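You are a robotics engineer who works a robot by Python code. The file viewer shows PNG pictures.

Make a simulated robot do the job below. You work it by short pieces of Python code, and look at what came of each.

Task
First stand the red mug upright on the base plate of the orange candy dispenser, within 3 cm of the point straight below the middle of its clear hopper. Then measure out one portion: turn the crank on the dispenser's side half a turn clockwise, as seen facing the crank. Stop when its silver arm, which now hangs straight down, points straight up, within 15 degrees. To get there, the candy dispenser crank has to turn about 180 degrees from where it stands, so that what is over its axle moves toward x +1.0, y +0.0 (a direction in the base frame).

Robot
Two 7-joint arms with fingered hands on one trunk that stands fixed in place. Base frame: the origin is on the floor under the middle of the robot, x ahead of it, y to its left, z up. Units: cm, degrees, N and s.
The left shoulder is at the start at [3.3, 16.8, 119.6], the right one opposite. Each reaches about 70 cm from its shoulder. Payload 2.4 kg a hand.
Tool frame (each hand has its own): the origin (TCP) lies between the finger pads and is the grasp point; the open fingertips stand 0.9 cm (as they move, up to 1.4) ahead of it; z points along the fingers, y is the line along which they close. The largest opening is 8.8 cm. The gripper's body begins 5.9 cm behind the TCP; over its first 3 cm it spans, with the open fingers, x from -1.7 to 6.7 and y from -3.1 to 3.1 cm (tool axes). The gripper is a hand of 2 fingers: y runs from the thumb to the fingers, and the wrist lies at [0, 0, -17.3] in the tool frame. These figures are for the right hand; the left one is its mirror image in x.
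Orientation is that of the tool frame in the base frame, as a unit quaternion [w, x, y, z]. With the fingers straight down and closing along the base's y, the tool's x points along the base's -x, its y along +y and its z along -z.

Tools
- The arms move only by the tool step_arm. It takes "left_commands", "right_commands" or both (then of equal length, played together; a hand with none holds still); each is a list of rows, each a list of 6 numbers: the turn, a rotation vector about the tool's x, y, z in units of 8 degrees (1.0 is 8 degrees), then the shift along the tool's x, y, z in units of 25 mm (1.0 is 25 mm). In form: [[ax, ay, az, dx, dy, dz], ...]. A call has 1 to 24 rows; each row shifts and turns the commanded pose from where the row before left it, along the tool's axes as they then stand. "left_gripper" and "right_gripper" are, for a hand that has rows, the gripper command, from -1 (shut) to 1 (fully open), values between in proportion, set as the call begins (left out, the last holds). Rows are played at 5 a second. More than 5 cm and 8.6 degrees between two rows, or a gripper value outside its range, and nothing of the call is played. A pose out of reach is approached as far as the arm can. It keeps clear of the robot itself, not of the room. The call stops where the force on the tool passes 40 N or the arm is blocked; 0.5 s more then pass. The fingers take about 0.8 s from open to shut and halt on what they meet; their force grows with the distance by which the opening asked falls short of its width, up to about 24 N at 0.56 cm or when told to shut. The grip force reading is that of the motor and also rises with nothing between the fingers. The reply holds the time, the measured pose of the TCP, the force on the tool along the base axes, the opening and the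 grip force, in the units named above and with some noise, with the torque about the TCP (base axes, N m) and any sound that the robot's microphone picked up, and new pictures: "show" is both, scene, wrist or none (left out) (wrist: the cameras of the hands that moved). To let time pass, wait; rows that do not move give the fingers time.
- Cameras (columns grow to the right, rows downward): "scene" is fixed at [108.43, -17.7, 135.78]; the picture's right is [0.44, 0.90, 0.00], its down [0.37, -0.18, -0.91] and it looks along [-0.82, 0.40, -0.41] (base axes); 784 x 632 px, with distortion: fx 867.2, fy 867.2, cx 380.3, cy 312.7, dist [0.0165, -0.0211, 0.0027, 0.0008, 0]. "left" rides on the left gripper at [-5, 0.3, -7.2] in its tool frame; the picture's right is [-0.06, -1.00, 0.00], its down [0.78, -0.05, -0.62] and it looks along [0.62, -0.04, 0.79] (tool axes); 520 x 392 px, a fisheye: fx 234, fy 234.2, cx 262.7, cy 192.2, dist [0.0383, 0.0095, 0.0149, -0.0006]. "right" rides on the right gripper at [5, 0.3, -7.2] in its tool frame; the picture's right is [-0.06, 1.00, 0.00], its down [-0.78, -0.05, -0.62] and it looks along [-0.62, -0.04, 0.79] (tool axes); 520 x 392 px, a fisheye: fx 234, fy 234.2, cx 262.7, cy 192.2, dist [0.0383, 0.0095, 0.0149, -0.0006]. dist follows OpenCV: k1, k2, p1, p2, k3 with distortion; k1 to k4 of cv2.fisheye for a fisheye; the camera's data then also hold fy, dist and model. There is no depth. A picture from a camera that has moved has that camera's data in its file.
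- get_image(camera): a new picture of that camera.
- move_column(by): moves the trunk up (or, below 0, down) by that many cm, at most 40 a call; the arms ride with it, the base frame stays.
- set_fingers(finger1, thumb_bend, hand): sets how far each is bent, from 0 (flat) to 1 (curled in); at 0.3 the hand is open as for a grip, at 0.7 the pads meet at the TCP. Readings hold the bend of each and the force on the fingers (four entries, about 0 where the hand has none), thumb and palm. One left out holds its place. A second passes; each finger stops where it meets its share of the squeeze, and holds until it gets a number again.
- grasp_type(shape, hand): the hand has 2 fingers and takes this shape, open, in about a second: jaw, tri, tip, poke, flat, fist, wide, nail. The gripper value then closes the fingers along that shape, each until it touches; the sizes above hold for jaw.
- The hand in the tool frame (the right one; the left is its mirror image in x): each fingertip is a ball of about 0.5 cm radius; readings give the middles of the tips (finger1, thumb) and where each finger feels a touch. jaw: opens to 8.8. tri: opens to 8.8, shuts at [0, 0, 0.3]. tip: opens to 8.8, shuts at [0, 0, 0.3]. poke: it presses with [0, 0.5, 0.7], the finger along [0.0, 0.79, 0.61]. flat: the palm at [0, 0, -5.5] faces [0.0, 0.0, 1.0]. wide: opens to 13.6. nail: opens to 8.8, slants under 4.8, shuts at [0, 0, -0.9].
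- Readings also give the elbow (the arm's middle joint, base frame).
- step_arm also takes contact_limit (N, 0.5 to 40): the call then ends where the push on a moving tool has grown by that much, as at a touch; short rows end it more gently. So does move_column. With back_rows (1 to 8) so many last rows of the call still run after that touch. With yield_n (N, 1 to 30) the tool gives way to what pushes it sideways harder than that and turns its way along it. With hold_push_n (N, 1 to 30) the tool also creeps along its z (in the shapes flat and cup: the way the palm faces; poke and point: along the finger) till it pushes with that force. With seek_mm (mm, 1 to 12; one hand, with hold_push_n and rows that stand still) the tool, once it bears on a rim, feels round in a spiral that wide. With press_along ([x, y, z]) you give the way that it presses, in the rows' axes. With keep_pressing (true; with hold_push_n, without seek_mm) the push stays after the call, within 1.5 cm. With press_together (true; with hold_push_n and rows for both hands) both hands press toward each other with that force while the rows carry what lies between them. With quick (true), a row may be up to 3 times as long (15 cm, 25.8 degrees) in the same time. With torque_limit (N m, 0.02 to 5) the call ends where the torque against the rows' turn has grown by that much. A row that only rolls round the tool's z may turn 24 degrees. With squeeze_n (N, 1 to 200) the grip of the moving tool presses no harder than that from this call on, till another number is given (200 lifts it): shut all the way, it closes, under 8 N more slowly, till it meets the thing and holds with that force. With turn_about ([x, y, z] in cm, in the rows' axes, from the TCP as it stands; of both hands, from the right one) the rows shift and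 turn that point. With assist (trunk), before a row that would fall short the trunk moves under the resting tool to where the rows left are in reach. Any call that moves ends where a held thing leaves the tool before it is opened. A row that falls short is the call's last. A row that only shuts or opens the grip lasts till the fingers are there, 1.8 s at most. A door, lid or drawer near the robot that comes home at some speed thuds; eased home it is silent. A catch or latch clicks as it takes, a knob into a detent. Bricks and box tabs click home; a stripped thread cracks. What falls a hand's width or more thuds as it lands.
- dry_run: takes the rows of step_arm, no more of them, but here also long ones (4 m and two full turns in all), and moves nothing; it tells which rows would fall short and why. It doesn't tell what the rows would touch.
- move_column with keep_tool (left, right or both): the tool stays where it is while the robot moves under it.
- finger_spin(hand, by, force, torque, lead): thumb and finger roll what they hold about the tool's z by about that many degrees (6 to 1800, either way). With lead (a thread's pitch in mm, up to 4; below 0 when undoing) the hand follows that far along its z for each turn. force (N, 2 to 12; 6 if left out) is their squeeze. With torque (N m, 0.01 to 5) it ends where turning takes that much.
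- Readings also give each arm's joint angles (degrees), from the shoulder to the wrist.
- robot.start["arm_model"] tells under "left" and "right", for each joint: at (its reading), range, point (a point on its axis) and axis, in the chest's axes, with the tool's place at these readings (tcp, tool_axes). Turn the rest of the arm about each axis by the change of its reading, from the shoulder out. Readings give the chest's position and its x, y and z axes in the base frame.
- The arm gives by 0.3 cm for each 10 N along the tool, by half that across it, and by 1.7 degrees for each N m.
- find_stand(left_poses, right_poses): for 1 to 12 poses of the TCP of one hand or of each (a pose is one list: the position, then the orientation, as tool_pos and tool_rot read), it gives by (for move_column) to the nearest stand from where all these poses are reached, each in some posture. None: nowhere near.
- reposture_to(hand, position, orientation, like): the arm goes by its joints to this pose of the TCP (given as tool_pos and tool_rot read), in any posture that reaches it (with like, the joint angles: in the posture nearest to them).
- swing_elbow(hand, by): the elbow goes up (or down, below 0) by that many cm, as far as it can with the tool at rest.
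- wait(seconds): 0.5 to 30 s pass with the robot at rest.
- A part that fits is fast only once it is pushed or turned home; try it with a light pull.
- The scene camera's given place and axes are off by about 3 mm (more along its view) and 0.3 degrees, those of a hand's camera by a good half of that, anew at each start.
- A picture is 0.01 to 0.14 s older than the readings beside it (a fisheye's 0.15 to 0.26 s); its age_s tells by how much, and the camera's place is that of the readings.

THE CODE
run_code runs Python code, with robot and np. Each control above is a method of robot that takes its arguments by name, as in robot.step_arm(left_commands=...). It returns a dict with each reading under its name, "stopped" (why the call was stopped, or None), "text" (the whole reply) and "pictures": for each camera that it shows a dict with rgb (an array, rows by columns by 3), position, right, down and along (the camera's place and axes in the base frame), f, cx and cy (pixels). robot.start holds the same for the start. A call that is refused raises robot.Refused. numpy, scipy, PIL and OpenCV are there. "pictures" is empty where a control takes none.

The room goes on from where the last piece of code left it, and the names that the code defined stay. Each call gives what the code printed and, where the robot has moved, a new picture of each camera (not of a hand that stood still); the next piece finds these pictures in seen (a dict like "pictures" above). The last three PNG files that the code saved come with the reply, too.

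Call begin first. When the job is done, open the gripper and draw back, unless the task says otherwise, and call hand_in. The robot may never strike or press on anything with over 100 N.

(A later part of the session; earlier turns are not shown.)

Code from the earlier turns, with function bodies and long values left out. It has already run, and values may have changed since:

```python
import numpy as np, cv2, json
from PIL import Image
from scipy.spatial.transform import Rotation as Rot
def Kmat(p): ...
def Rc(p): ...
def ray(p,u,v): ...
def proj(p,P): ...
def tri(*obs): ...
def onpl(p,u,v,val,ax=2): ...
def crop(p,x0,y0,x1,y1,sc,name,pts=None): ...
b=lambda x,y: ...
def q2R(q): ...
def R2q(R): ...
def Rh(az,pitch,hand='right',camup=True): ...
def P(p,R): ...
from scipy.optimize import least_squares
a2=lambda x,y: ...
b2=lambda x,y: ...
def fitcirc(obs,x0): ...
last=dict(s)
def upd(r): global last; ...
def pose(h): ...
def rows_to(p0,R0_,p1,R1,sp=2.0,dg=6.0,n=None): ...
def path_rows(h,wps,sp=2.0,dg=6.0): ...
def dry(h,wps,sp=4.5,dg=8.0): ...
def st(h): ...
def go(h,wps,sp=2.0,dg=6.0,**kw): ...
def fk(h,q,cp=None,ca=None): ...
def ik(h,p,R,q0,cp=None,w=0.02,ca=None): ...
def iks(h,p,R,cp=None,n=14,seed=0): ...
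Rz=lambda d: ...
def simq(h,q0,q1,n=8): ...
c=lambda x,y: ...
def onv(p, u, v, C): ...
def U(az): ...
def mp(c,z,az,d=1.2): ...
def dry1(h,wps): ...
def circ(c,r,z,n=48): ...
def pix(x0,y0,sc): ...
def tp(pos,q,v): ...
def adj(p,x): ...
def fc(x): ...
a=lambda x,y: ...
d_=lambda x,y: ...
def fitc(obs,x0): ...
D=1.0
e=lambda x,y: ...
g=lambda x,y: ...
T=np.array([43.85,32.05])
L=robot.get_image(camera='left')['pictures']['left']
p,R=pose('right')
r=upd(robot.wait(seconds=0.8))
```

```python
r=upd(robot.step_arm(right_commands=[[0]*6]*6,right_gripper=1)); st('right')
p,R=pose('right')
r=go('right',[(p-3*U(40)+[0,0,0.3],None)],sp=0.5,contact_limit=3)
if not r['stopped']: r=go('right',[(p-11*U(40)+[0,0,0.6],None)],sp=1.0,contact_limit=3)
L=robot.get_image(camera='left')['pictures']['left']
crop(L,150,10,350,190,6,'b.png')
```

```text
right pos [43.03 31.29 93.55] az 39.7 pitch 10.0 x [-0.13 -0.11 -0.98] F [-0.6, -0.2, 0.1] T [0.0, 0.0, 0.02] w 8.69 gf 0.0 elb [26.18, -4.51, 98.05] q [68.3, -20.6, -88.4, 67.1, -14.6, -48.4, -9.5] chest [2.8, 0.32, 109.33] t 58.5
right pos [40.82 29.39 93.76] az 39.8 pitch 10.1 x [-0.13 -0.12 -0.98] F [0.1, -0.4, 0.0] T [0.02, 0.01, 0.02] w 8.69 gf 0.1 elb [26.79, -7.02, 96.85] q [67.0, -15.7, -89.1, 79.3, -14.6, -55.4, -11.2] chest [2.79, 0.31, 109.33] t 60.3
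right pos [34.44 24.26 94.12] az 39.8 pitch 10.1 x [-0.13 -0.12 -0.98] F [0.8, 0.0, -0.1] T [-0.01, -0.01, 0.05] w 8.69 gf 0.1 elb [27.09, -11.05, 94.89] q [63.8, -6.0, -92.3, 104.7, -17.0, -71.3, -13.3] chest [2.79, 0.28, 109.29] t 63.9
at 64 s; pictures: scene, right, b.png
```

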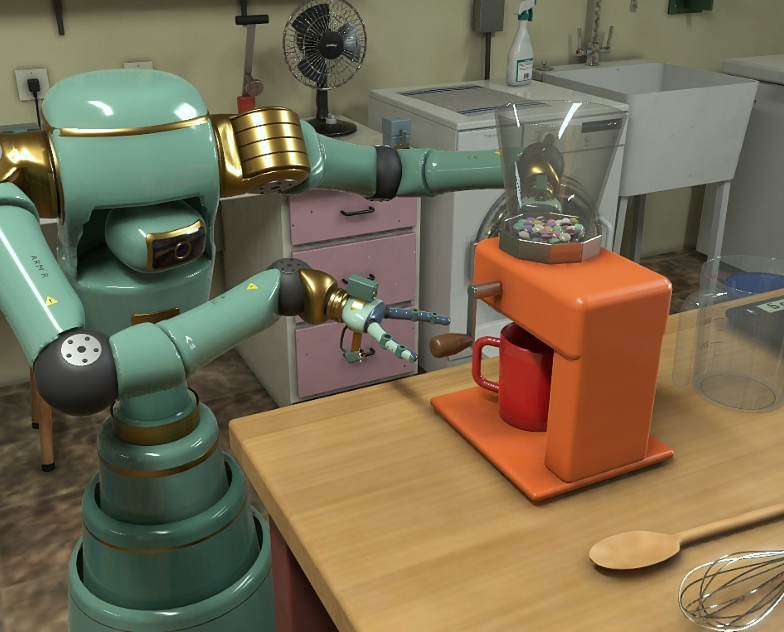

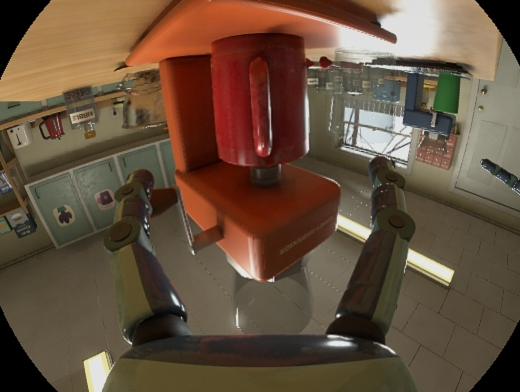

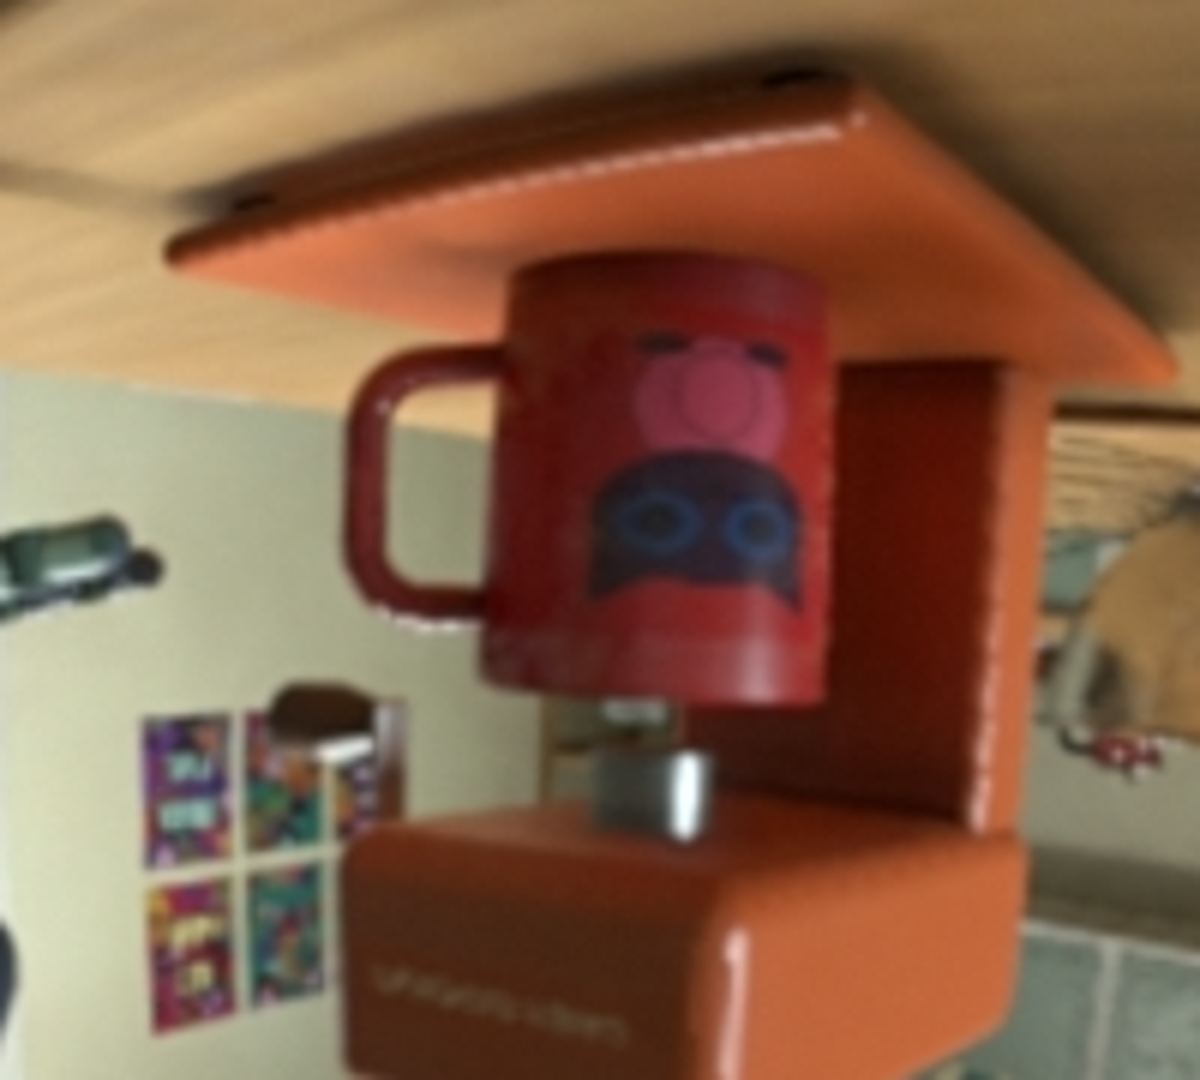

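```python
AX=np.array([43.8,20.6,103.5]);RK=5.15
Ry=lambda d:Rot.from_euler('y',d,degrees=True).as_matrix()
Rk=Rh(90,0,'right',False)
def kp(th,roll0=0,y=None):
    p=AX+Ry(th)@np.array([0,0,-RK])
    if y is not None: p[1]=y
    return p,Ry(th+roll0)@Rk
pre=[([33,16,96],Rh(55,8,'right',False)),([39,11,99],Rh(80,0,'right',False)),kp(0,0,11)]
dry1('right',pre+[kp(t) for t in range(0,196,15)])
dry1('right',pre+[kp(t,-45) for t in range(0,196,15)])
go('right',pre[:2],sp=1.5,dg=4)
RA=robot.get_image(camera='right')['pictures']['right']
go('right',pre[2:],sp=1.5,dg=4)
```

```text
every row is in reach
right fingertips at the last pose, as now bent (base frame): [[50.0, 21.0, 107.2], [40.4, 20.9, 109.8]]
every row is in reach
right fingertips at the last pose, as now bent (base frame): [[49.5, 21.0, 110.9], [40.9, 20.9, 106.0]]
right pos [39.08 10.9  99.07] az 80.3 pitch 0.1 x [-0.01 -0.   -1.  ] F [0.1, -0.5, 0.4] T [0.01, 0.0, -0.02] w 8.69 gf 0.2 elb [26.85, -29.68, 100.46] q [74.4, 34.2, -84.9, 109.5, -10.1, 5.7, -8.8] chest [2.82, 0.16, 109.1] t 66.9
right pos [43.92 10.95 98.19] az 89.8 pitch 0.2 x [-0. -0. -1.] F [0.2, -1.1, -0.5] T [0.01, -0.01, 0.0] w 8.69 gf 0.1 elb [28.88, -26.5, 100.94] q [77.0, 26.7, -84.6, 86.2, -9.5, 30.8, -8.4] chest [2.84, 0.18, 109.1] t 68.0
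at 68 s; pictures: scene, right
```

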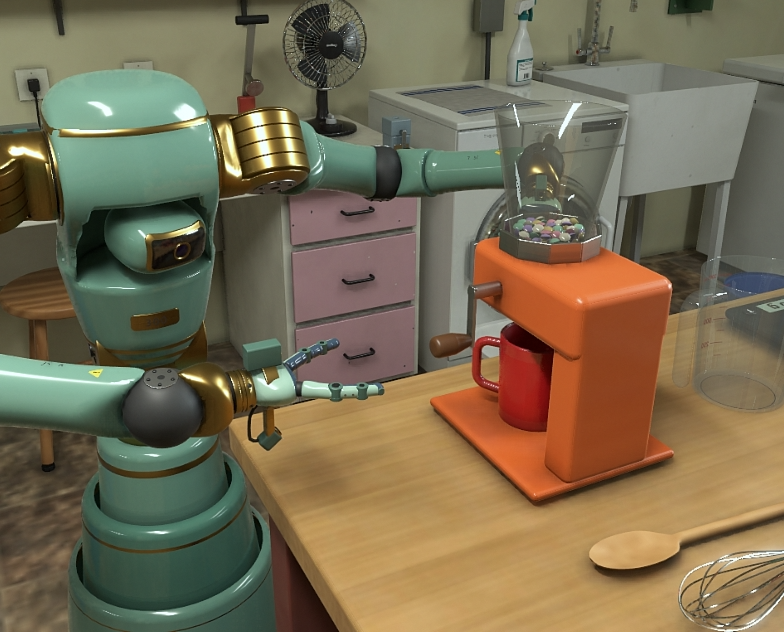

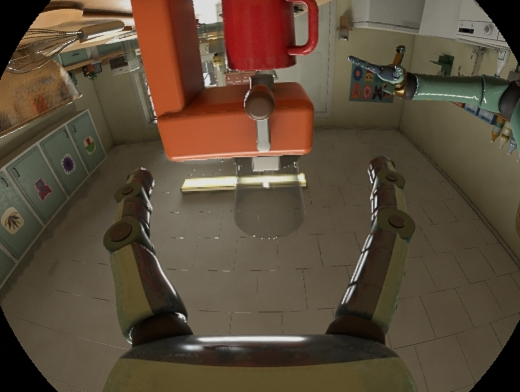

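```python
V=[]
for p_,R_ in [([43.8,15.5,102],Rh(90,8,'right',False)),([43.8,16.5,106],Rh(90,20,'right',False)),([39.5,16,103],Rh(62,20,'right',False)),([47.5,15,103],Rh(108,20,'right',False))]:
    go('right',[(p_,R_)],sp=1.5,dg=4)
    upd(robot.wait(seconds=0.5))
    V.append(robot.get_image(camera='right')['pictures']['right'])
ims=[];OFF=[]
for v in V:
    u0,v0=proj(v,[43.8,22,101])[0]; x0=int(np.clip(u0-70,0,380));y0=int(np.clip(v0-85,0,222));OFF.append((x0,y0))
    ims.append(np.array(Image.fromarray(v['rgb'][y0:y0+170,x0:x0+140]).resize((700,850),Image.BICUBIC)))
Image.fromarray(np.hstack(ims[:2])).save('a.png');Image.fromarray(np.hstack(ims[2:])).save('b.png');print(OFF)
```

```text
right pos [ 43.73  15.42 101.93] az 89.9 pitch 7.8 x [ 0.   -0.14 -0.99] F [0.1, 0.7, -0.1] T [-0.03, 0.0, 0.02] w 8.69 gf 0.0 elb [30.88, -23.23, 107.14] q [91.7, 19.9, -93.4, 85.4, -10.9, 24.0, 4.4] chest [2.84, 0.21, 109.1] t 69.3
right pos [ 43.82  16.56 106.01] az 90.5 pitch 20.0 x [-0.01 -0.34 -0.94] F [0.7, -0.5, -0.2] T [0.01, 0.0, -0.02] w 8.69 gf 0.1 elb [30.59, -21.17, 115.12] q [110.9, 14.8, -105.3, 82.7, -10.7, 27.2, 20.4] chest [2.9, 0.3, 109.15] t 70.9
right pos [ 39.31  15.97 102.94] az 61.7 pitch 19.8 x [-0.16 -0.3  -0.94] F [-0.4, 0.6, 0.0] T [0.0, -0.02, -0.01] w 8.69 gf 0.1 elb [28.42, -20.1, 121.33] q [126.1, 12.3, -120.9, 115.3, 0.2, -27.4, 31.9] chest [2.87, 0.29, 109.15] t 73.4
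right pos [ 47.67  15.28 103.22] az 108.1 pitch 19.9 x [ 0.1  -0.32 -0.94] F [-0.6, -0.6, 0.4] T [0.0, -0.01, -0.01] w 8.69 gf 0.1 elb [31.51, -14.32, 110.05] q [98.6, 1.1, -97.2, 41.6, -13.1, 68.1, 5.1] chest [2.93, 0.31, 109.15] t 76.7
[(191, 30), (186, 0), (179, 35), (219, 34)]
at 77 s; pictures: scene, right, a.png, b.png
```

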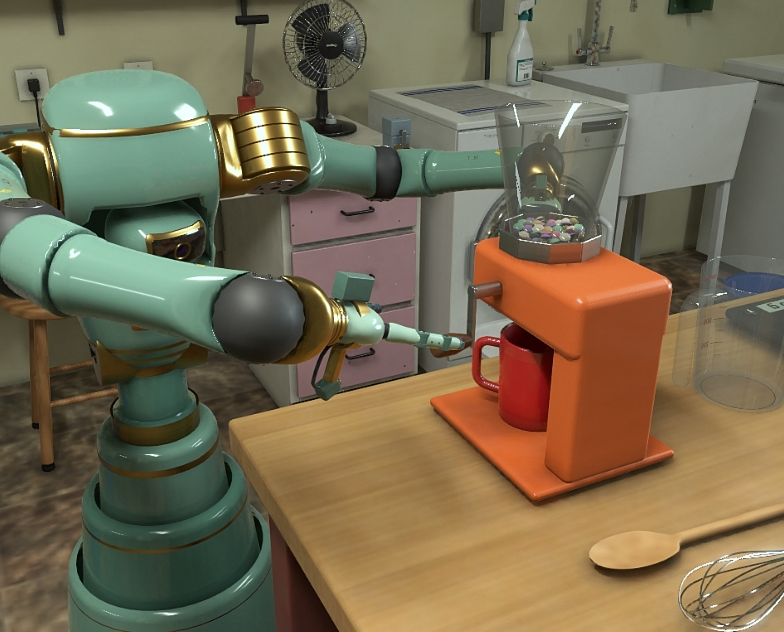

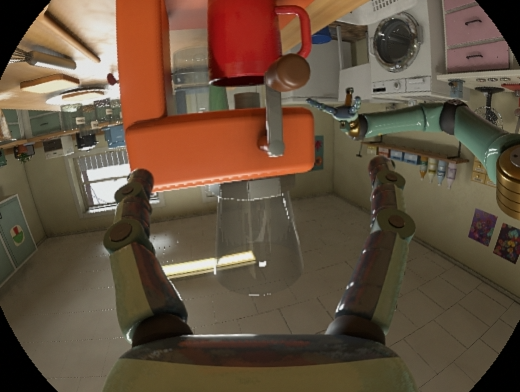

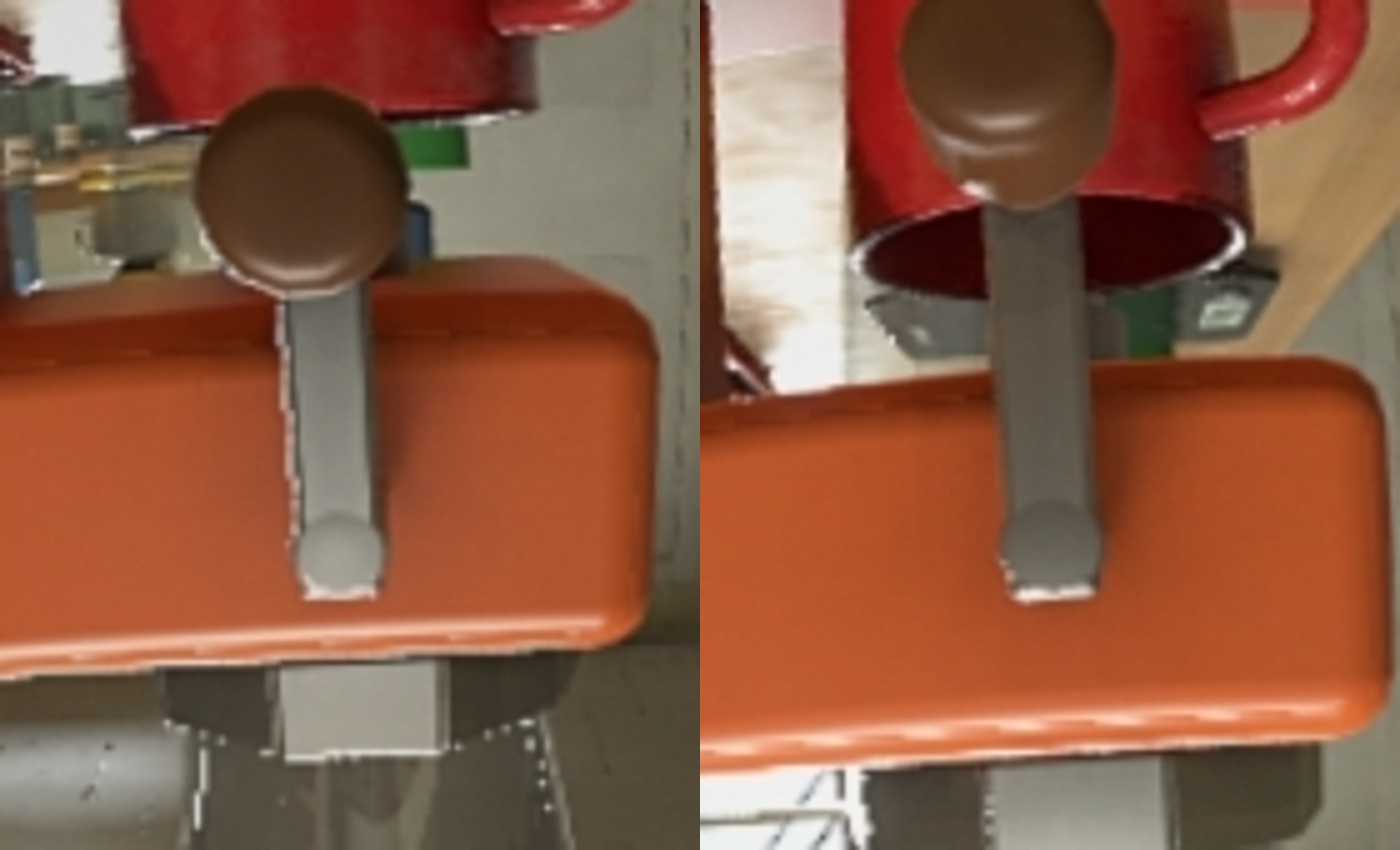

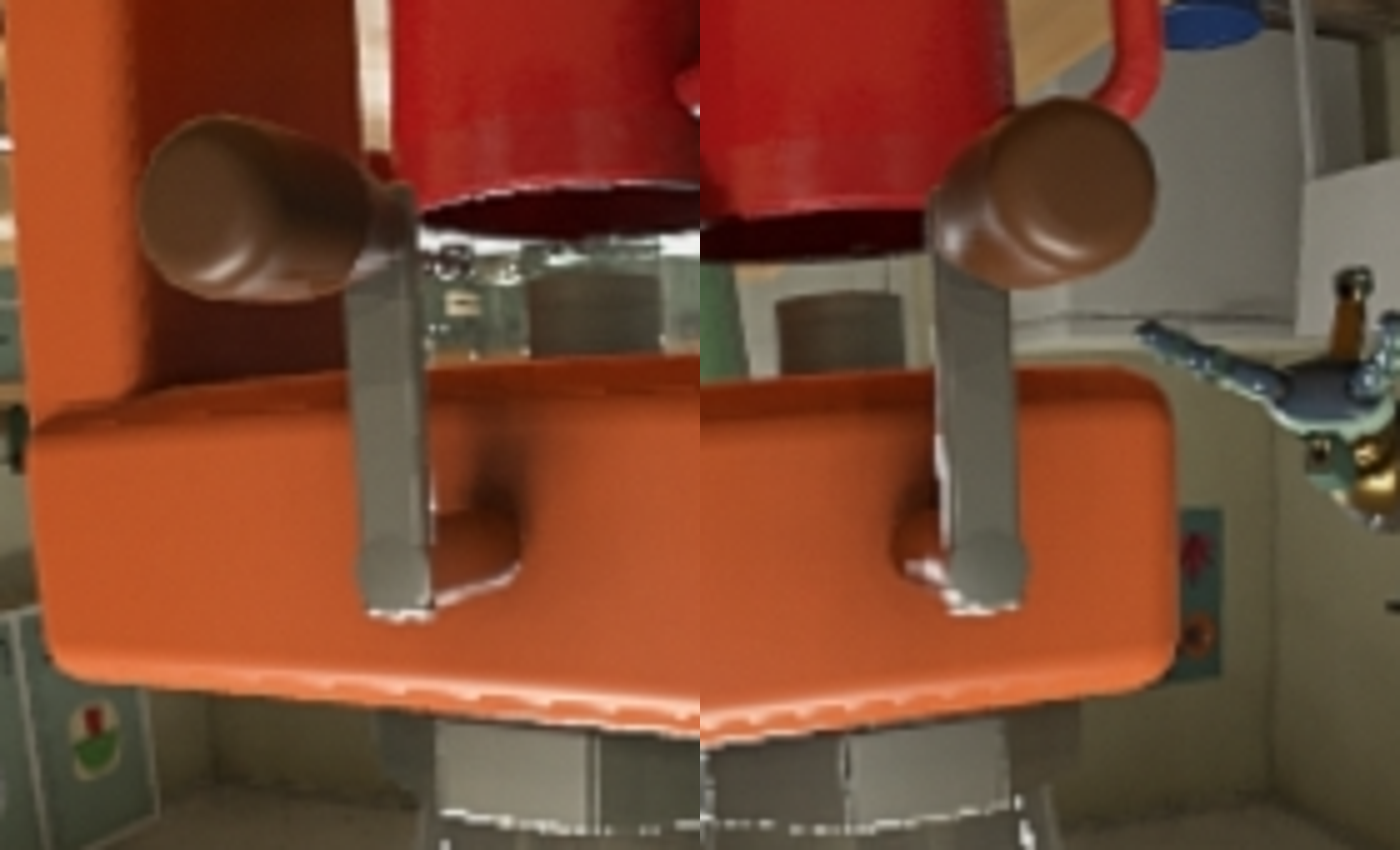

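```python
def vv(i,x,y): return (V[i],)+pix(*OFF[i],5)(x-700*(i%2),y)
print('axle',tri(vv(0,339,552),vv(1,1052,549),vv(2,392,572),vv(3,987,570)))
print('knob end',tri(vv(0,300,186),vv(1,1003,45),vv(2,192,200),vv(3,1080,170)))
print('knob centre by outline',onpl(*vv(0,302,190),20.2,1), 'dia',onpl(*vv(0,196,190),20.2,1),onpl(*vv(0,408,190),20.2,1),onpl(*vv(0,302,85),20.2,1),onpl(*vv(0,302,297),20.2,1))
print('axle root',tri(vv(2,487,545),vv(3,925,545)))
print('mug rim', onpl(*vv(1,850,262),32,1),onpl(*vv(1,1250,238),32,1))
print('spout', onpl(*vv(2,528,300),32,1),onpl(*vv(2,662,300),32,1), tri(vv(2,595,300),vv(3,840,315)))
```

```text
axle (array([ 44.2 ,  23.63, 103.13]), array([0.03, 0.15, 0.09, 0.09]))
knob end (array([44.18, 19.71, 98.06]), array([0.05, 0.2 , 0.14, 0.13]))
knob centre by outline [44.16 20.2  98.06] dia [45.25 20.2  97.97] [43.09 20.2  98.12] [44.09 20.2  96.98] [44.24 20.2  99.17]
axle root (array([ 44.29,  26.81, 103.08]), array([0.07, 0.07]))
mug rim [48.03 32.   96.59] [40.1  32.   96.74]
spout [45.64 32.   98.54] [42.69 32.   98.72] (array([44.25, 32.32, 98.53]), array([0.08, 0.08]))
at 77 s; pictures: none, as the robot has not moved
```

```python
AX=np.array([44.2,20.9,103.1]);RK=5.05
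go('right',[kp(0,0,15)],sp=1.5,dg=4)
W=[]
for th in (0,90,180):
    if th: go('right',[kp(t,0,15) for t in np.arange(th-90+7.5,th+.1,7.5)],sp=1.5,dg=8)
    upd(robot.wait(seconds=0.5)); print('want',kp(th,0,15)[0],'got',pose('right')[0])
    W.append(robot.get_image(camera='right')['pictures']['right'])
ims=[];OFW=[]
for v in W:
    u0,v0=proj(v,[44.2,22,100.5])[0]; x0=int(np.clip(u0-80,0,360));y0=int(np.clip(v0-85,0,222));OFW.append((x0,y0))
    im=np.array(Image.fromarray(v['rgb'][y0:y0+170,x0:x0+160]).resize((800,850),Image.BICUBIC))
    for u_,v_ in proj(v,[[44.2,23.63,103.13],[44.18,19.71,98.06]]): cv2.circle(im,(int((u_-x0+.5)*5),int((v_-y0+.5)*5)),3,(0,255,255),-1)
    ims.append(im)
for i,n in enumerate('abc'): Image.fromarray(ims[i]).save(n+'.png')
print(OFW)
```

```text
right pos [44.29 14.83 97.8 ] az 90.2 pitch 0.1 x [-0. -0. -1.] F [0.1, -0.3, -0.3] T [-0.01, -0.03, -0.02] w 8.69 gf 0.2 elb [29.56, -22.95, 100.86] q [77.1, 19.3, -85.3, 80.4, -9.2, 29.3, -9.3] chest [2.91, 0.26, 109.15] t 78.9
want [44.2  15.   98.05] got [44.31 14.83 97.8 ]
right pos [ 38.96  15.13 103.24] az 90.0 pitch 0.0 x [-1.    0.    0.01] F [0.4, -0.4, 0.2] T [0.01, 0.01, 0.01] w 8.69 gf 0.0 elb [30.21, -25.72, 107.6] q [93.5, 24.9, -98.8, 100.7, 29.3, 16.4, 55.9] chest [2.9, 0.26, 109.15] t 82.2
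want [ 39.15  15.   103.1 ] got [ 38.96  15.12 103.23]
right pos [ 44.37  14.87 108.24] az 90.0 pitch 0.5 x [0.   0.01 1.  ] F [0.4, 0.7, -0.4] T [0.02, 0.01, -0.01] w 8.69 gf 0.1 elb [30.33, -21.62, 117.35] q [116.0, 15.4, -121.7, 85.8, 57.0, 36.8, 139.8] chest [2.86, 0.17, 109.4] t 85.7
want [ 44.2   15.   108.15] got [ 44.37  14.87 108.27]
[(185, 65), (152, 100), (188, 118)]
at 86 s; pictures: scene, right, a.png, b.png, c.png
```

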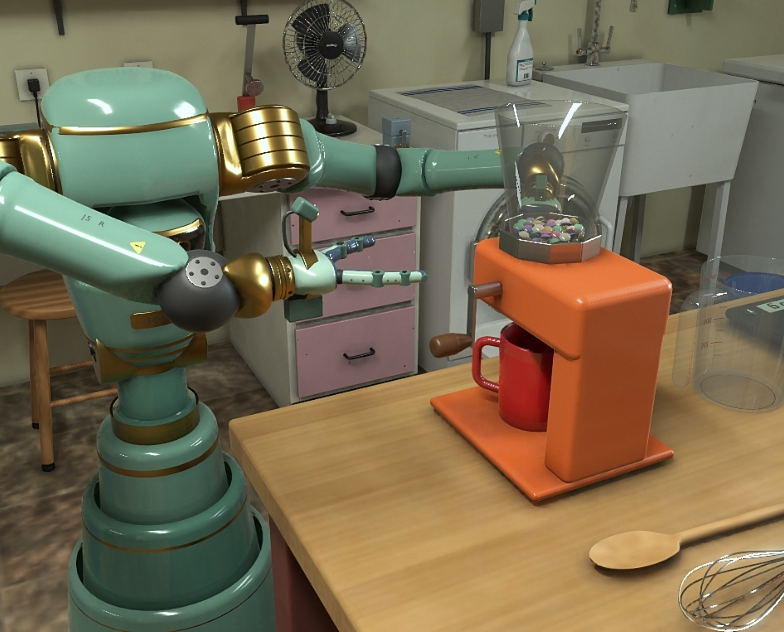

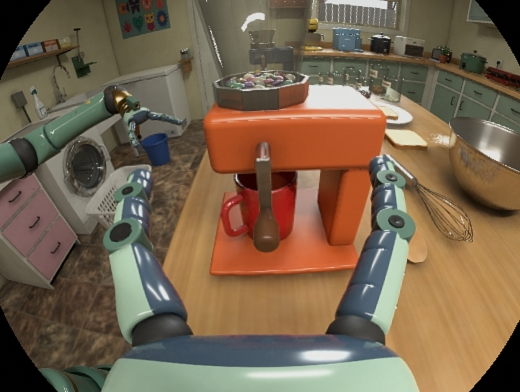

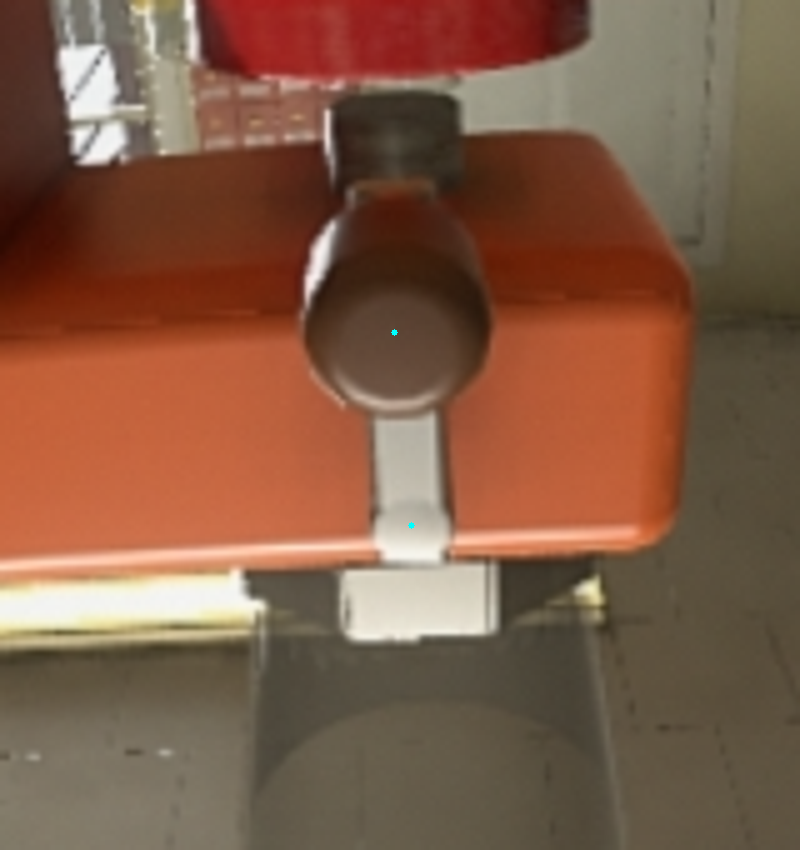

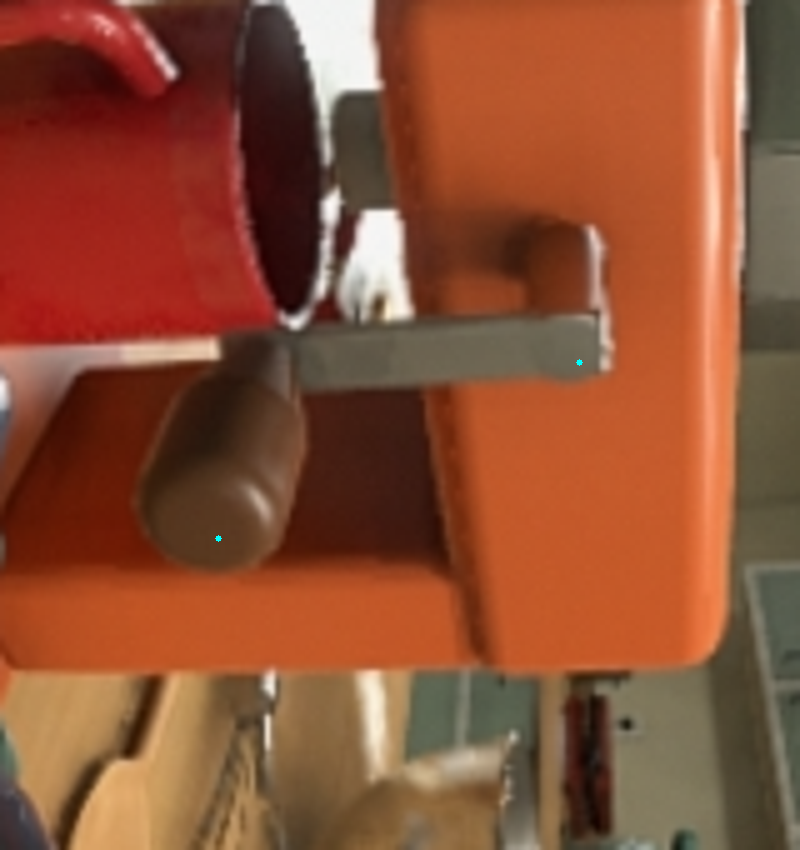

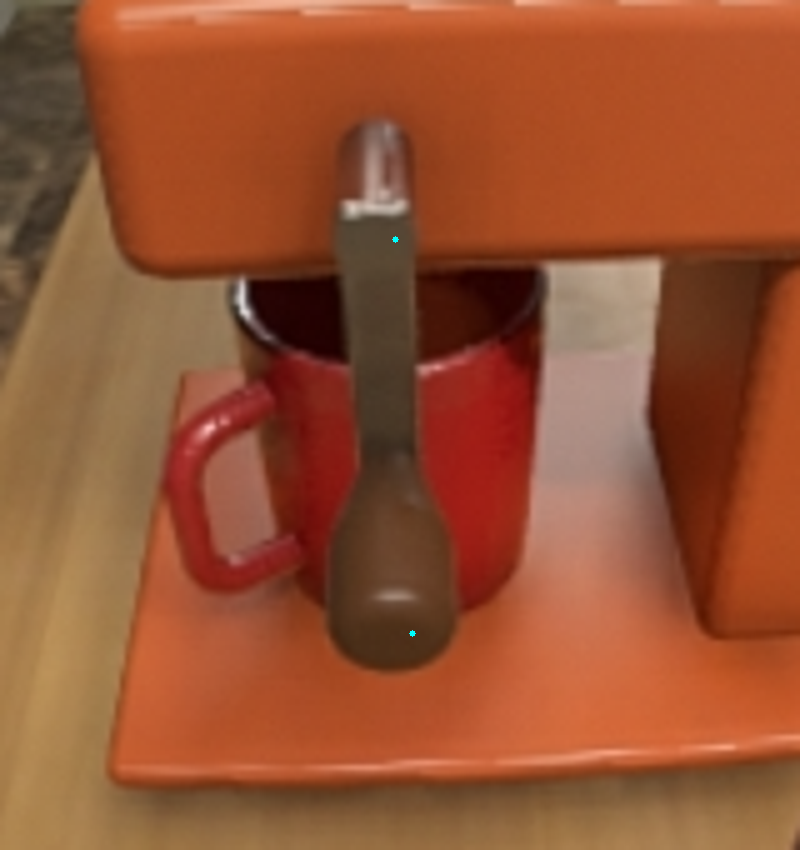

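```python
def ww(i,x,y): return (W[i],)+pix(*OFW[i],5)(x,y)
oA=[vv(0,339,552),vv(1,1052,549),vv(2,392,572),vv(3,987,570),ww(0,413,530),ww(1,567,349),ww(2,376,236)]
oK=[vv(0,300,186),vv(1,1003,45),vv(2,192,200),vv(3,1080,170),ww(0,397,342),ww(1,205,530),ww(2,393,636)]
def adjc(p,x):
    B=Rc(p).T; return adj(p,np.r_[B@x[:3],B@x[3:]])
def fb(x):
    out=[]
    for X,ob in ((x[:3],oA),(x[3:6],oK)):
        for p,u_,v_ in ob: out+=list((proj(adjc(p,x[6:]),X)[0]-[u_,v_])/1.5)
    return np.r_[out,x[6:9]/.17,x[9:]/.17]
rr=least_squares(fb,np.r_[44.2,23.6,103.1,44.2,19.7,98.06,np.zeros(6)]);print(rr.x,rr.fun[:-6]*1.5); XR=rr.x[6:]
```

```text
[ 44.03  23.64 103.15  44.01  19.64  98.06   0.13   0.03  -0.1    0.01
   0.08  -0.  ] [ 0.33  0.47 -1.84 -0.1   1.25 -0.04  1.13  0.31 -0.19 -1.03  0.53  0.6
 -0.31  0.36  0.03  1.43 -2.91 -1.74  1.63 -0.61  2.13  2.02 -0.22 -1.42
  0.02 -0.03 -0.17 -0.28]
at 86 s; pictures: none, as the robot has not moved
```

```python
AX=np.array([44.03,20.7,103.15]);RK=5.08
go('right',[kp(t,0,15) for t in np.arange(172.5,-.1,-7.5)],sp=1.5,dg=8,right_gripper=0.1)
go('right',[kp(0,0,17.5)],sp=0.8)
go('right',[kp(0)],sp=0.5,contact_limit=3)
print(last['right_fingertips'])
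```

```text
right pos [43.76 15.04 97.89] az 90.0 pitch -0.0 x [ 0.  0. -1.] F [0.4, 0.2, 0.4] T [-0.02, 0.04, 0.0] w 5.05 gf 0.0 elb [29.71, -23.15, 100.66] q [76.1, 19.1, -84.3, 81.2, -11.2, 28.6, -8.1] chest [2.85, 0.16, 109.41] t 91.7
right pos [44.19 17.41 98.22] az 90.1 pitch 0.1 x [-0. -0. -1.] F [0.2, -0.2, -0.3] T [0.04, -0.02, -0.01] w 5.05 gf 0.1 elb [29.82, -20.74, 100.77] q [76.8, 14.3, -84.5, 76.9, -11.4, 28.0, -7.5] chest [2.86, 0.19, 109.41] t 92.8
right pos [43.98 20.8  98.06] az 89.6 pitch -0.3 x [ 0.  0. -1.] F [-0.1, 0.0, -0.4] T [0.05, 0.01, -0.02] w 5.05 gf 0.1 elb [30.32, -17.92, 100.3] q [76.2, 8.1, -84.1, 72.2, -12.0, 26.2, -8.3] chest [2.85, 0.21, 109.41] t 94.6
[[0.05, 2.93, 0.43], [0.08, -3.02, 0.31]]
at 95 s; pictures: scene, right
```

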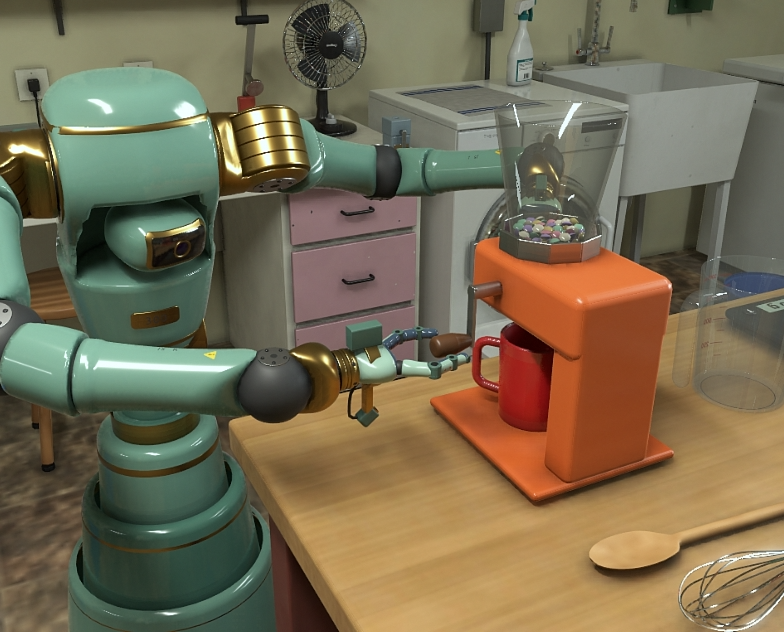

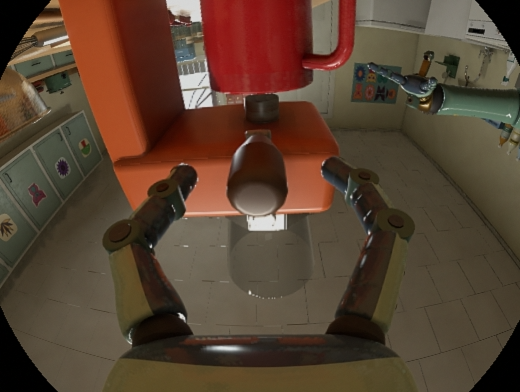

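```python
r=upd(robot.step_arm(right_commands=[[0]*6]*8,right_gripper=-1,squeeze_n=7))
r=upd(robot.wait(seconds=0.8))
def rep(r): print({k[6:]:v for k,v in r.items() if k.startswith('right') and k[6:] in('tool_pos','mean force','wrist_torque','grip_width','grasp_force','finger forces','fingertips','touch')}, [ (k,v) for k,v in r.items() if 'sound' in k or 'heard' in k], r['stopped'])
rep(r)
```

```text
{'tool_pos': [43.98, 20.8, 98.05], 'mean force': [-0.08, 0.93, 0.11], 'wrist_torque': [-0.01, 0.03, 0.01], 'grip_width': 1.78, 'grasp_force': 7.1, 'finger forces': [6.3, 0.1, 0.1, 0.0, 6.1, 0.0], 'fingertips': [[0.02, 1.31, 0.32], [0.02, -1.53, 0.28]], 'touch': [[0.01, 1.01, 0.34], [-0.07, -1.11, 0.29]]} [] None
at 99 s; pictures: scene, right
```

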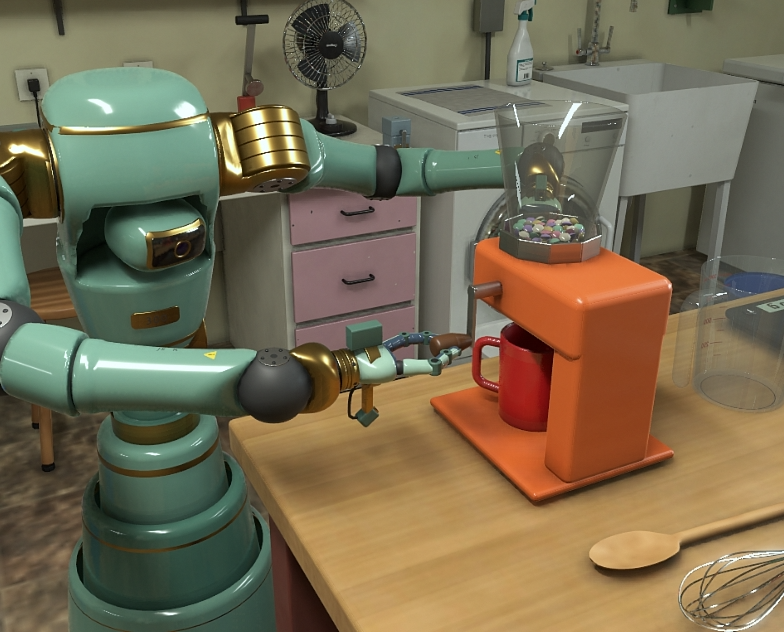

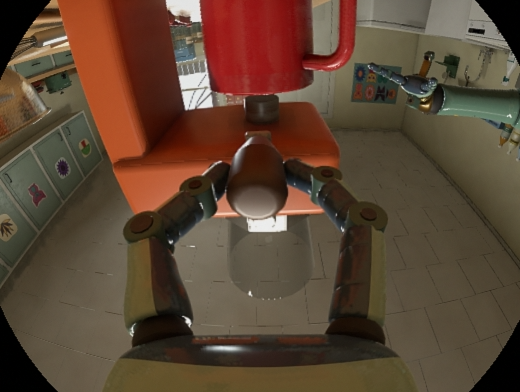

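```python
r=upd(robot.step_arm(right_commands=[[0]*6]*3,right_gripper=-1,squeeze_n=12))
def state():
    r=upd(robot.wait(seconds=0.6)); p,R=pose('right'); v=p-AX
    th=np.degrees(np.arctan2(-v[0],-v[2])); th=th+360 if th<-60 else th
    F=R.T@np.array(r['right_mean force'])
    print('angle %.1f radius %.2f y %.2f'%(th,np.hypot(v[0],v[2]),p[1]),'F rad/tan/ax',F); rep(r); return th,F
def turn(deg,step=3.0,lim=12,dr=0.0):
    n=int(round(abs(deg)/step))
    r=upd(robot.step_arm(right_commands=[[0,0,deg/n/8,dr/n/2.5,0,0]]*n,turn_about=[-RK,0,0],contact_limit=lim))
    if r['stopped'] or 'hear' in r['text'] or 'sound' in r['text']: print([l for l in r['text'].split('\n') if not l.startswith(('left','right','chest','trunk'))])
    return r
state()
turn(18); state()
```

```text
angle 0.4 radius 5.11 y 20.80 F rad/tan/ax [-0.22 -0.04  1.36]
{'tool_pos': [43.99, 20.8, 98.04], 'mean force': [0.05, 1.36, 0.23], 'wrist_torque': [0.0, -0.02, 0.0], 'grip_width': 1.65, 'grasp_force': 11.5, 'finger forces': [10.7, 0.1, 0.0, 0.1, 10.8, 0.0], 'fingertips': [[-0.01, 1.22, 0.3], [0.06, -1.38, 0.27]], 'touch': [[0.01, 0.98, 0.29], [0.04, -1.07, 0.27]]} [] None
angle 18.9 radius 5.17 y 20.74 F rad/tan/ax [ 1.88 -0.47 -1.01]
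{'tool_pos': [42.36, 20.74, 98.26], 'mean force': [-0.13, -1.0, -1.94], 'wrist_torque': [-0.01, 0.03, 0.0], 'grip_width': 1.65, 'grasp_force': 11.7, 'finger forces': [10.7, 0.0, 0.1, 0.0, 11.4, 0.1], 'fingertips': [[-0.01, 1.22, 0.3], [0.06, -1.38, 0.27]], 'touch': [[-0.04, 1.05, 0.37], [0.04, -1.06, 0.38]]} [] None
at 102 s; pictures: scene, right
```

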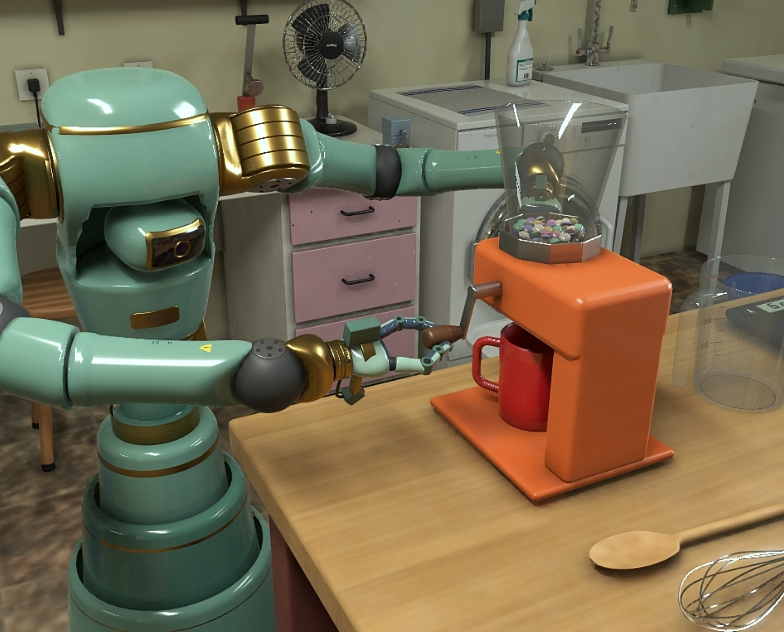

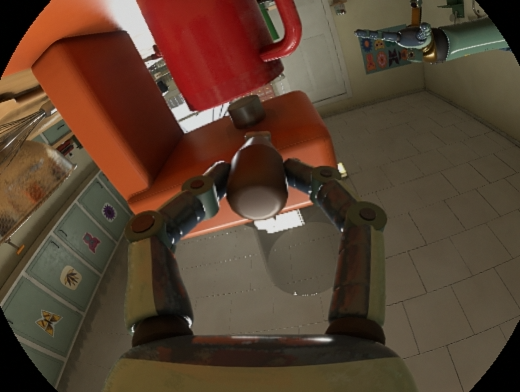

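```python
F=np.array([1.9,0,0])
for i in range(3):
    r=turn(24,dr=float(np.clip(0.02*F[0],-.12,.12)) if abs(F[0])>1.5 else 0.0,lim=10); th,F=state()
    if r['stopped'] or np.linalg.norm(F)>8: break
```

```text
angle 42.5 radius 5.30 y 20.82 F rad/tan/ax [-0.33 -1.   -2.04]
{'tool_pos': [40.45, 20.82, 99.24], 'mean force': [0.95, -2.04, -0.43], 'wrist_torque': [-0.01, -0.01, -0.02], 'grip_width': 1.65, 'grasp_force': 12.5, 'finger forces': [10.9, 0.1, 0.1, 0.0, 11.0, 0.0], 'fingertips': [[-0.01, 1.22, 0.3], [0.06, -1.38, 0.27]], 'touch': [[0.03, 0.99, 0.3], [0.0, -1.07, 0.26]]} [] None
angle 66.0 radius 5.26 y 20.78 F rad/tan/ax [-0.31 -0.87 -0.73]
{'tool_pos': [39.23, 20.78, 101.01], 'mean force': [0.63, -0.73, -0.67], 'wrist_torque': [-0.05, -0.03, 0.01], 'grip_width': 1.67, 'grasp_force': 12.6, 'finger forces': [10.8, 0.1, 0.0, 0.1, 11.6, 0.0], 'fingertips': [[-0.01, 1.22, 0.3], [0.06, -1.38, 0.27]], 'touch': [[0.07, 0.99, 0.35], [0.02, -1.11, 0.29]]} [] None
angle 90.7 radius 5.15 y 20.73 F rad/tan/ax [ 0.44 -0.59 -1.36]
{'tool_pos': [38.88, 20.73, 103.21], 'mean force': [-0.44, -1.36, -0.6], 'wrist_torque': [-0.04, -0.03, 0.0], 'grip_width': 1.68, 'grasp_force': 12.2, 'finger forces': [11.5, 0.1, 0.1, 0.1, 11.7, 0.1], 'fingertips': [[-0.01, 1.22, 0.3], [0.06, -1.38, 0.27]], 'touch': [[0.02, 1.02, 0.32], [-0.01, -1.02, 0.28]]} [] None
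at 110 s; pictures: scene, right
```

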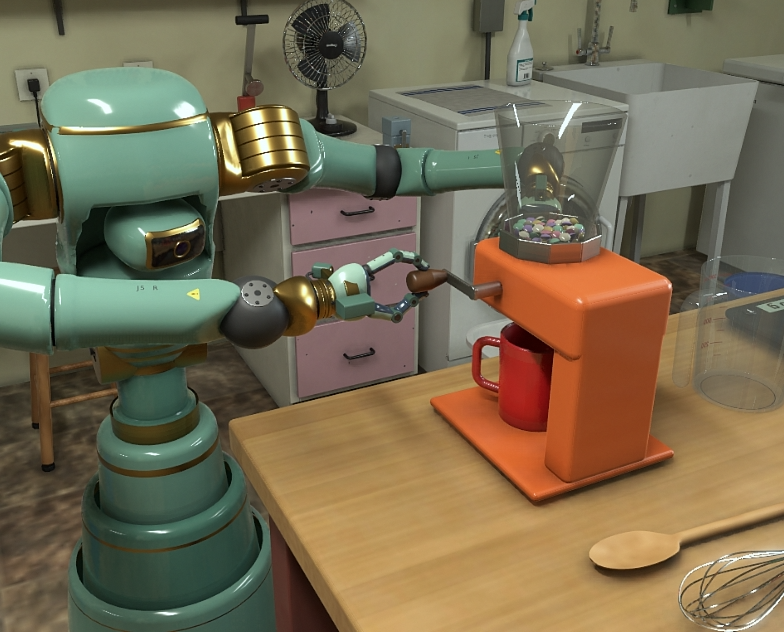

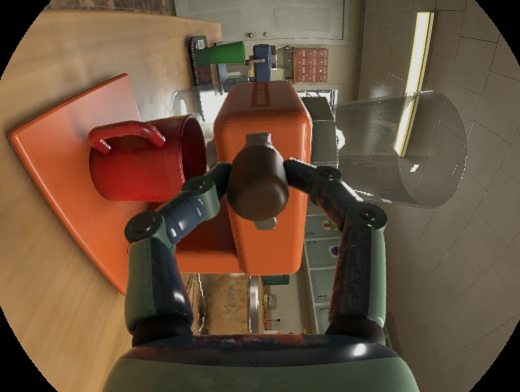

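```python
for i in range(4):
    d=22.5 if i<3 else 180-th
    r=turn(d,dr=float(np.clip(0.02*F[0],-.12,.12)) if abs(F[0])>1.5 else 0.0,lim=10); th,F=state()
    if r['stopped'] or np.linalg.norm(F)>8: break
r=upd(robot.wait(seconds=2)); print([l for l in r['text'].split('\n') if not l.startswith(('left','right','chest','trunk'))])
```

```text
angle 111.7 radius 5.23 y 20.68 F rad/tan/ax [-0.14 -0.9  -0.7 ]
{'tool_pos': [39.17, 20.68, 105.08], 'mean force': [-0.21, -0.69, -0.89], 'wrist_torque': [0.01, -0.03, 0.02], 'grip_width': 1.68, 'grasp_force': 11.8, 'finger forces': [11.1, 0.0, 0.1, 0.0, 11.9, 0.0], 'fingertips': [[-0.01, 1.22, 0.3], [0.06, -1.38, 0.27]], 'touch': [[-0.05, 0.98, 0.32], [0.0, -1.07, 0.29]]} [] None
angle 134.2 radius 5.25 y 20.83 F rad/tan/ax [ 1.42 -0.12 -1.79]
{'tool_pos': [40.27, 20.83, 106.81], 'mean force': [-1.1, -1.79, 0.9], 'wrist_torque': [-0.01, -0.02, 0.02], 'grip_width': 1.68, 'grasp_force': 12.1, 'finger forces': [12.0, 0.0, 0.1, 0.0, 11.9, 0.0], 'fingertips': [[-0.01, 1.22, 0.3], [0.06, -1.38, 0.27]], 'touch': [[0.01, 0.93, 0.36], [-0.01, -1.09, 0.27]]} [] None
angle 156.1 radius 5.11 y 20.67 F rad/tan/ax [ 1.79  0.04 -0.67]
{'tool_pos': [41.96, 20.67, 107.82], 'mean force': [-0.66, -0.68, 1.66], 'wrist_torque': [-0.01, 0.01, 0.01], 'grip_width': 1.68, 'grasp_force': 12.2, 'finger forces': [12.0, 0.0, 0.1, 0.0, 11.8, 0.1], 'fingertips': [[-0.01, 1.22, 0.3], [0.06, -1.38, 0.27]], 'touch': [[-0.01, 0.99, 0.22], [-0.04, -1.11, 0.38]]} [] None
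angle 181.7 radius 5.11 y 20.78 F rad/tan/ax [ 2.98 -0.86  0.68]
{'tool_pos': [44.18, 20.78, 108.26], 'mean force': [-0.78, 0.65, 3.01], 'wrist_torque': [0.0, -0.04, -0.03], 'grip_width': 1.68, 'grasp_force': 11.9, 'finger forces': [11.7, 0.0, 0.0, 0.0, 11.9, 0.1], 'fingertips': [[-0.01, 1.22, 0.3], [0.06, -1.38, 0.27]], 'touch': [[0.02, 0.99, 0.31], [0.01, -1.09, 0.39]]} [] None
['time: 122.5']
at 123 s; pictures: scene, right
```

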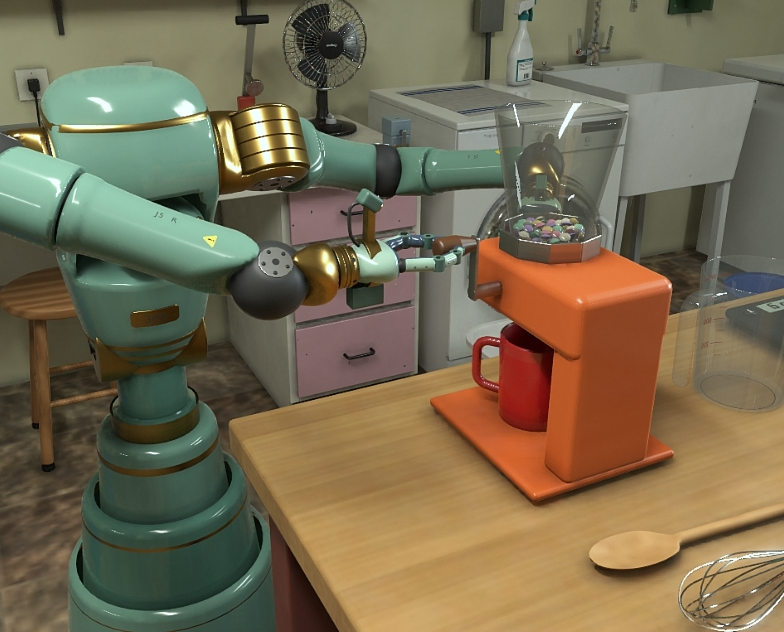

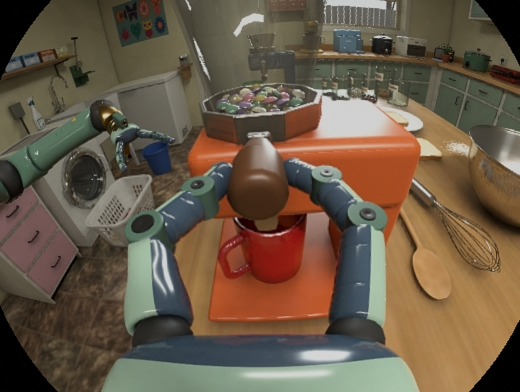

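```python
r=upd(robot.step_arm(right_commands=[[0]*6]*6,right_gripper=0.2))
p,R=pose('right')
go('right',[(p+[0,-5.5,0],None)],sp=0.6,contact_limit=3)
go('right',[([44.0,13,104],Rh(90,0,'right',True))],sp=1.0,right_gripper=1)
upd(robot.wait(seconds=3))
E=robot.get_image(camera='right')['pictures']['right']
crop(E,170,20,360,260,5,'a.png',[[44.03,23.64,103.15],[44.03,19.64,108.23],[44.03,23.64,108.23]])
L=robot.get_image(camera='left')['pictures']['left']
crop(L,150,10,350,230,5,'b.png')
```

```text
right pos [ 44.    15.19 108.21] az 89.8 pitch -0.5 x [ 0.02 -0.01  1.  ] F [0.7, 0.1, -0.8] T [0.02, 0.0, 0.01] w 5.36 gf 0.1 elb [30.18, -21.27, 117.36] q [116.0, 14.6, -122.1, 85.7, 59.5, 37.3, 139.1] chest [2.82, 0.15, 109.35] t 127.4
right pos [ 43.99  13.12 104.08] az 89.9 pitch 0.3 x [0.   0.01 1.  ] F [0.8, 0.0, 0.2] T [-0.01, -0.01, 0.02] w 8.73 gf 0.0 elb [30.17, -22.8, 114.88] q [111.2, 17.7, -123.5, 87.3, 56.9, 38.6, 134.0] chest [2.83, 0.13, 109.35] t 128.9
at 132 s; pictures: scene, right, a.png, b.png
```

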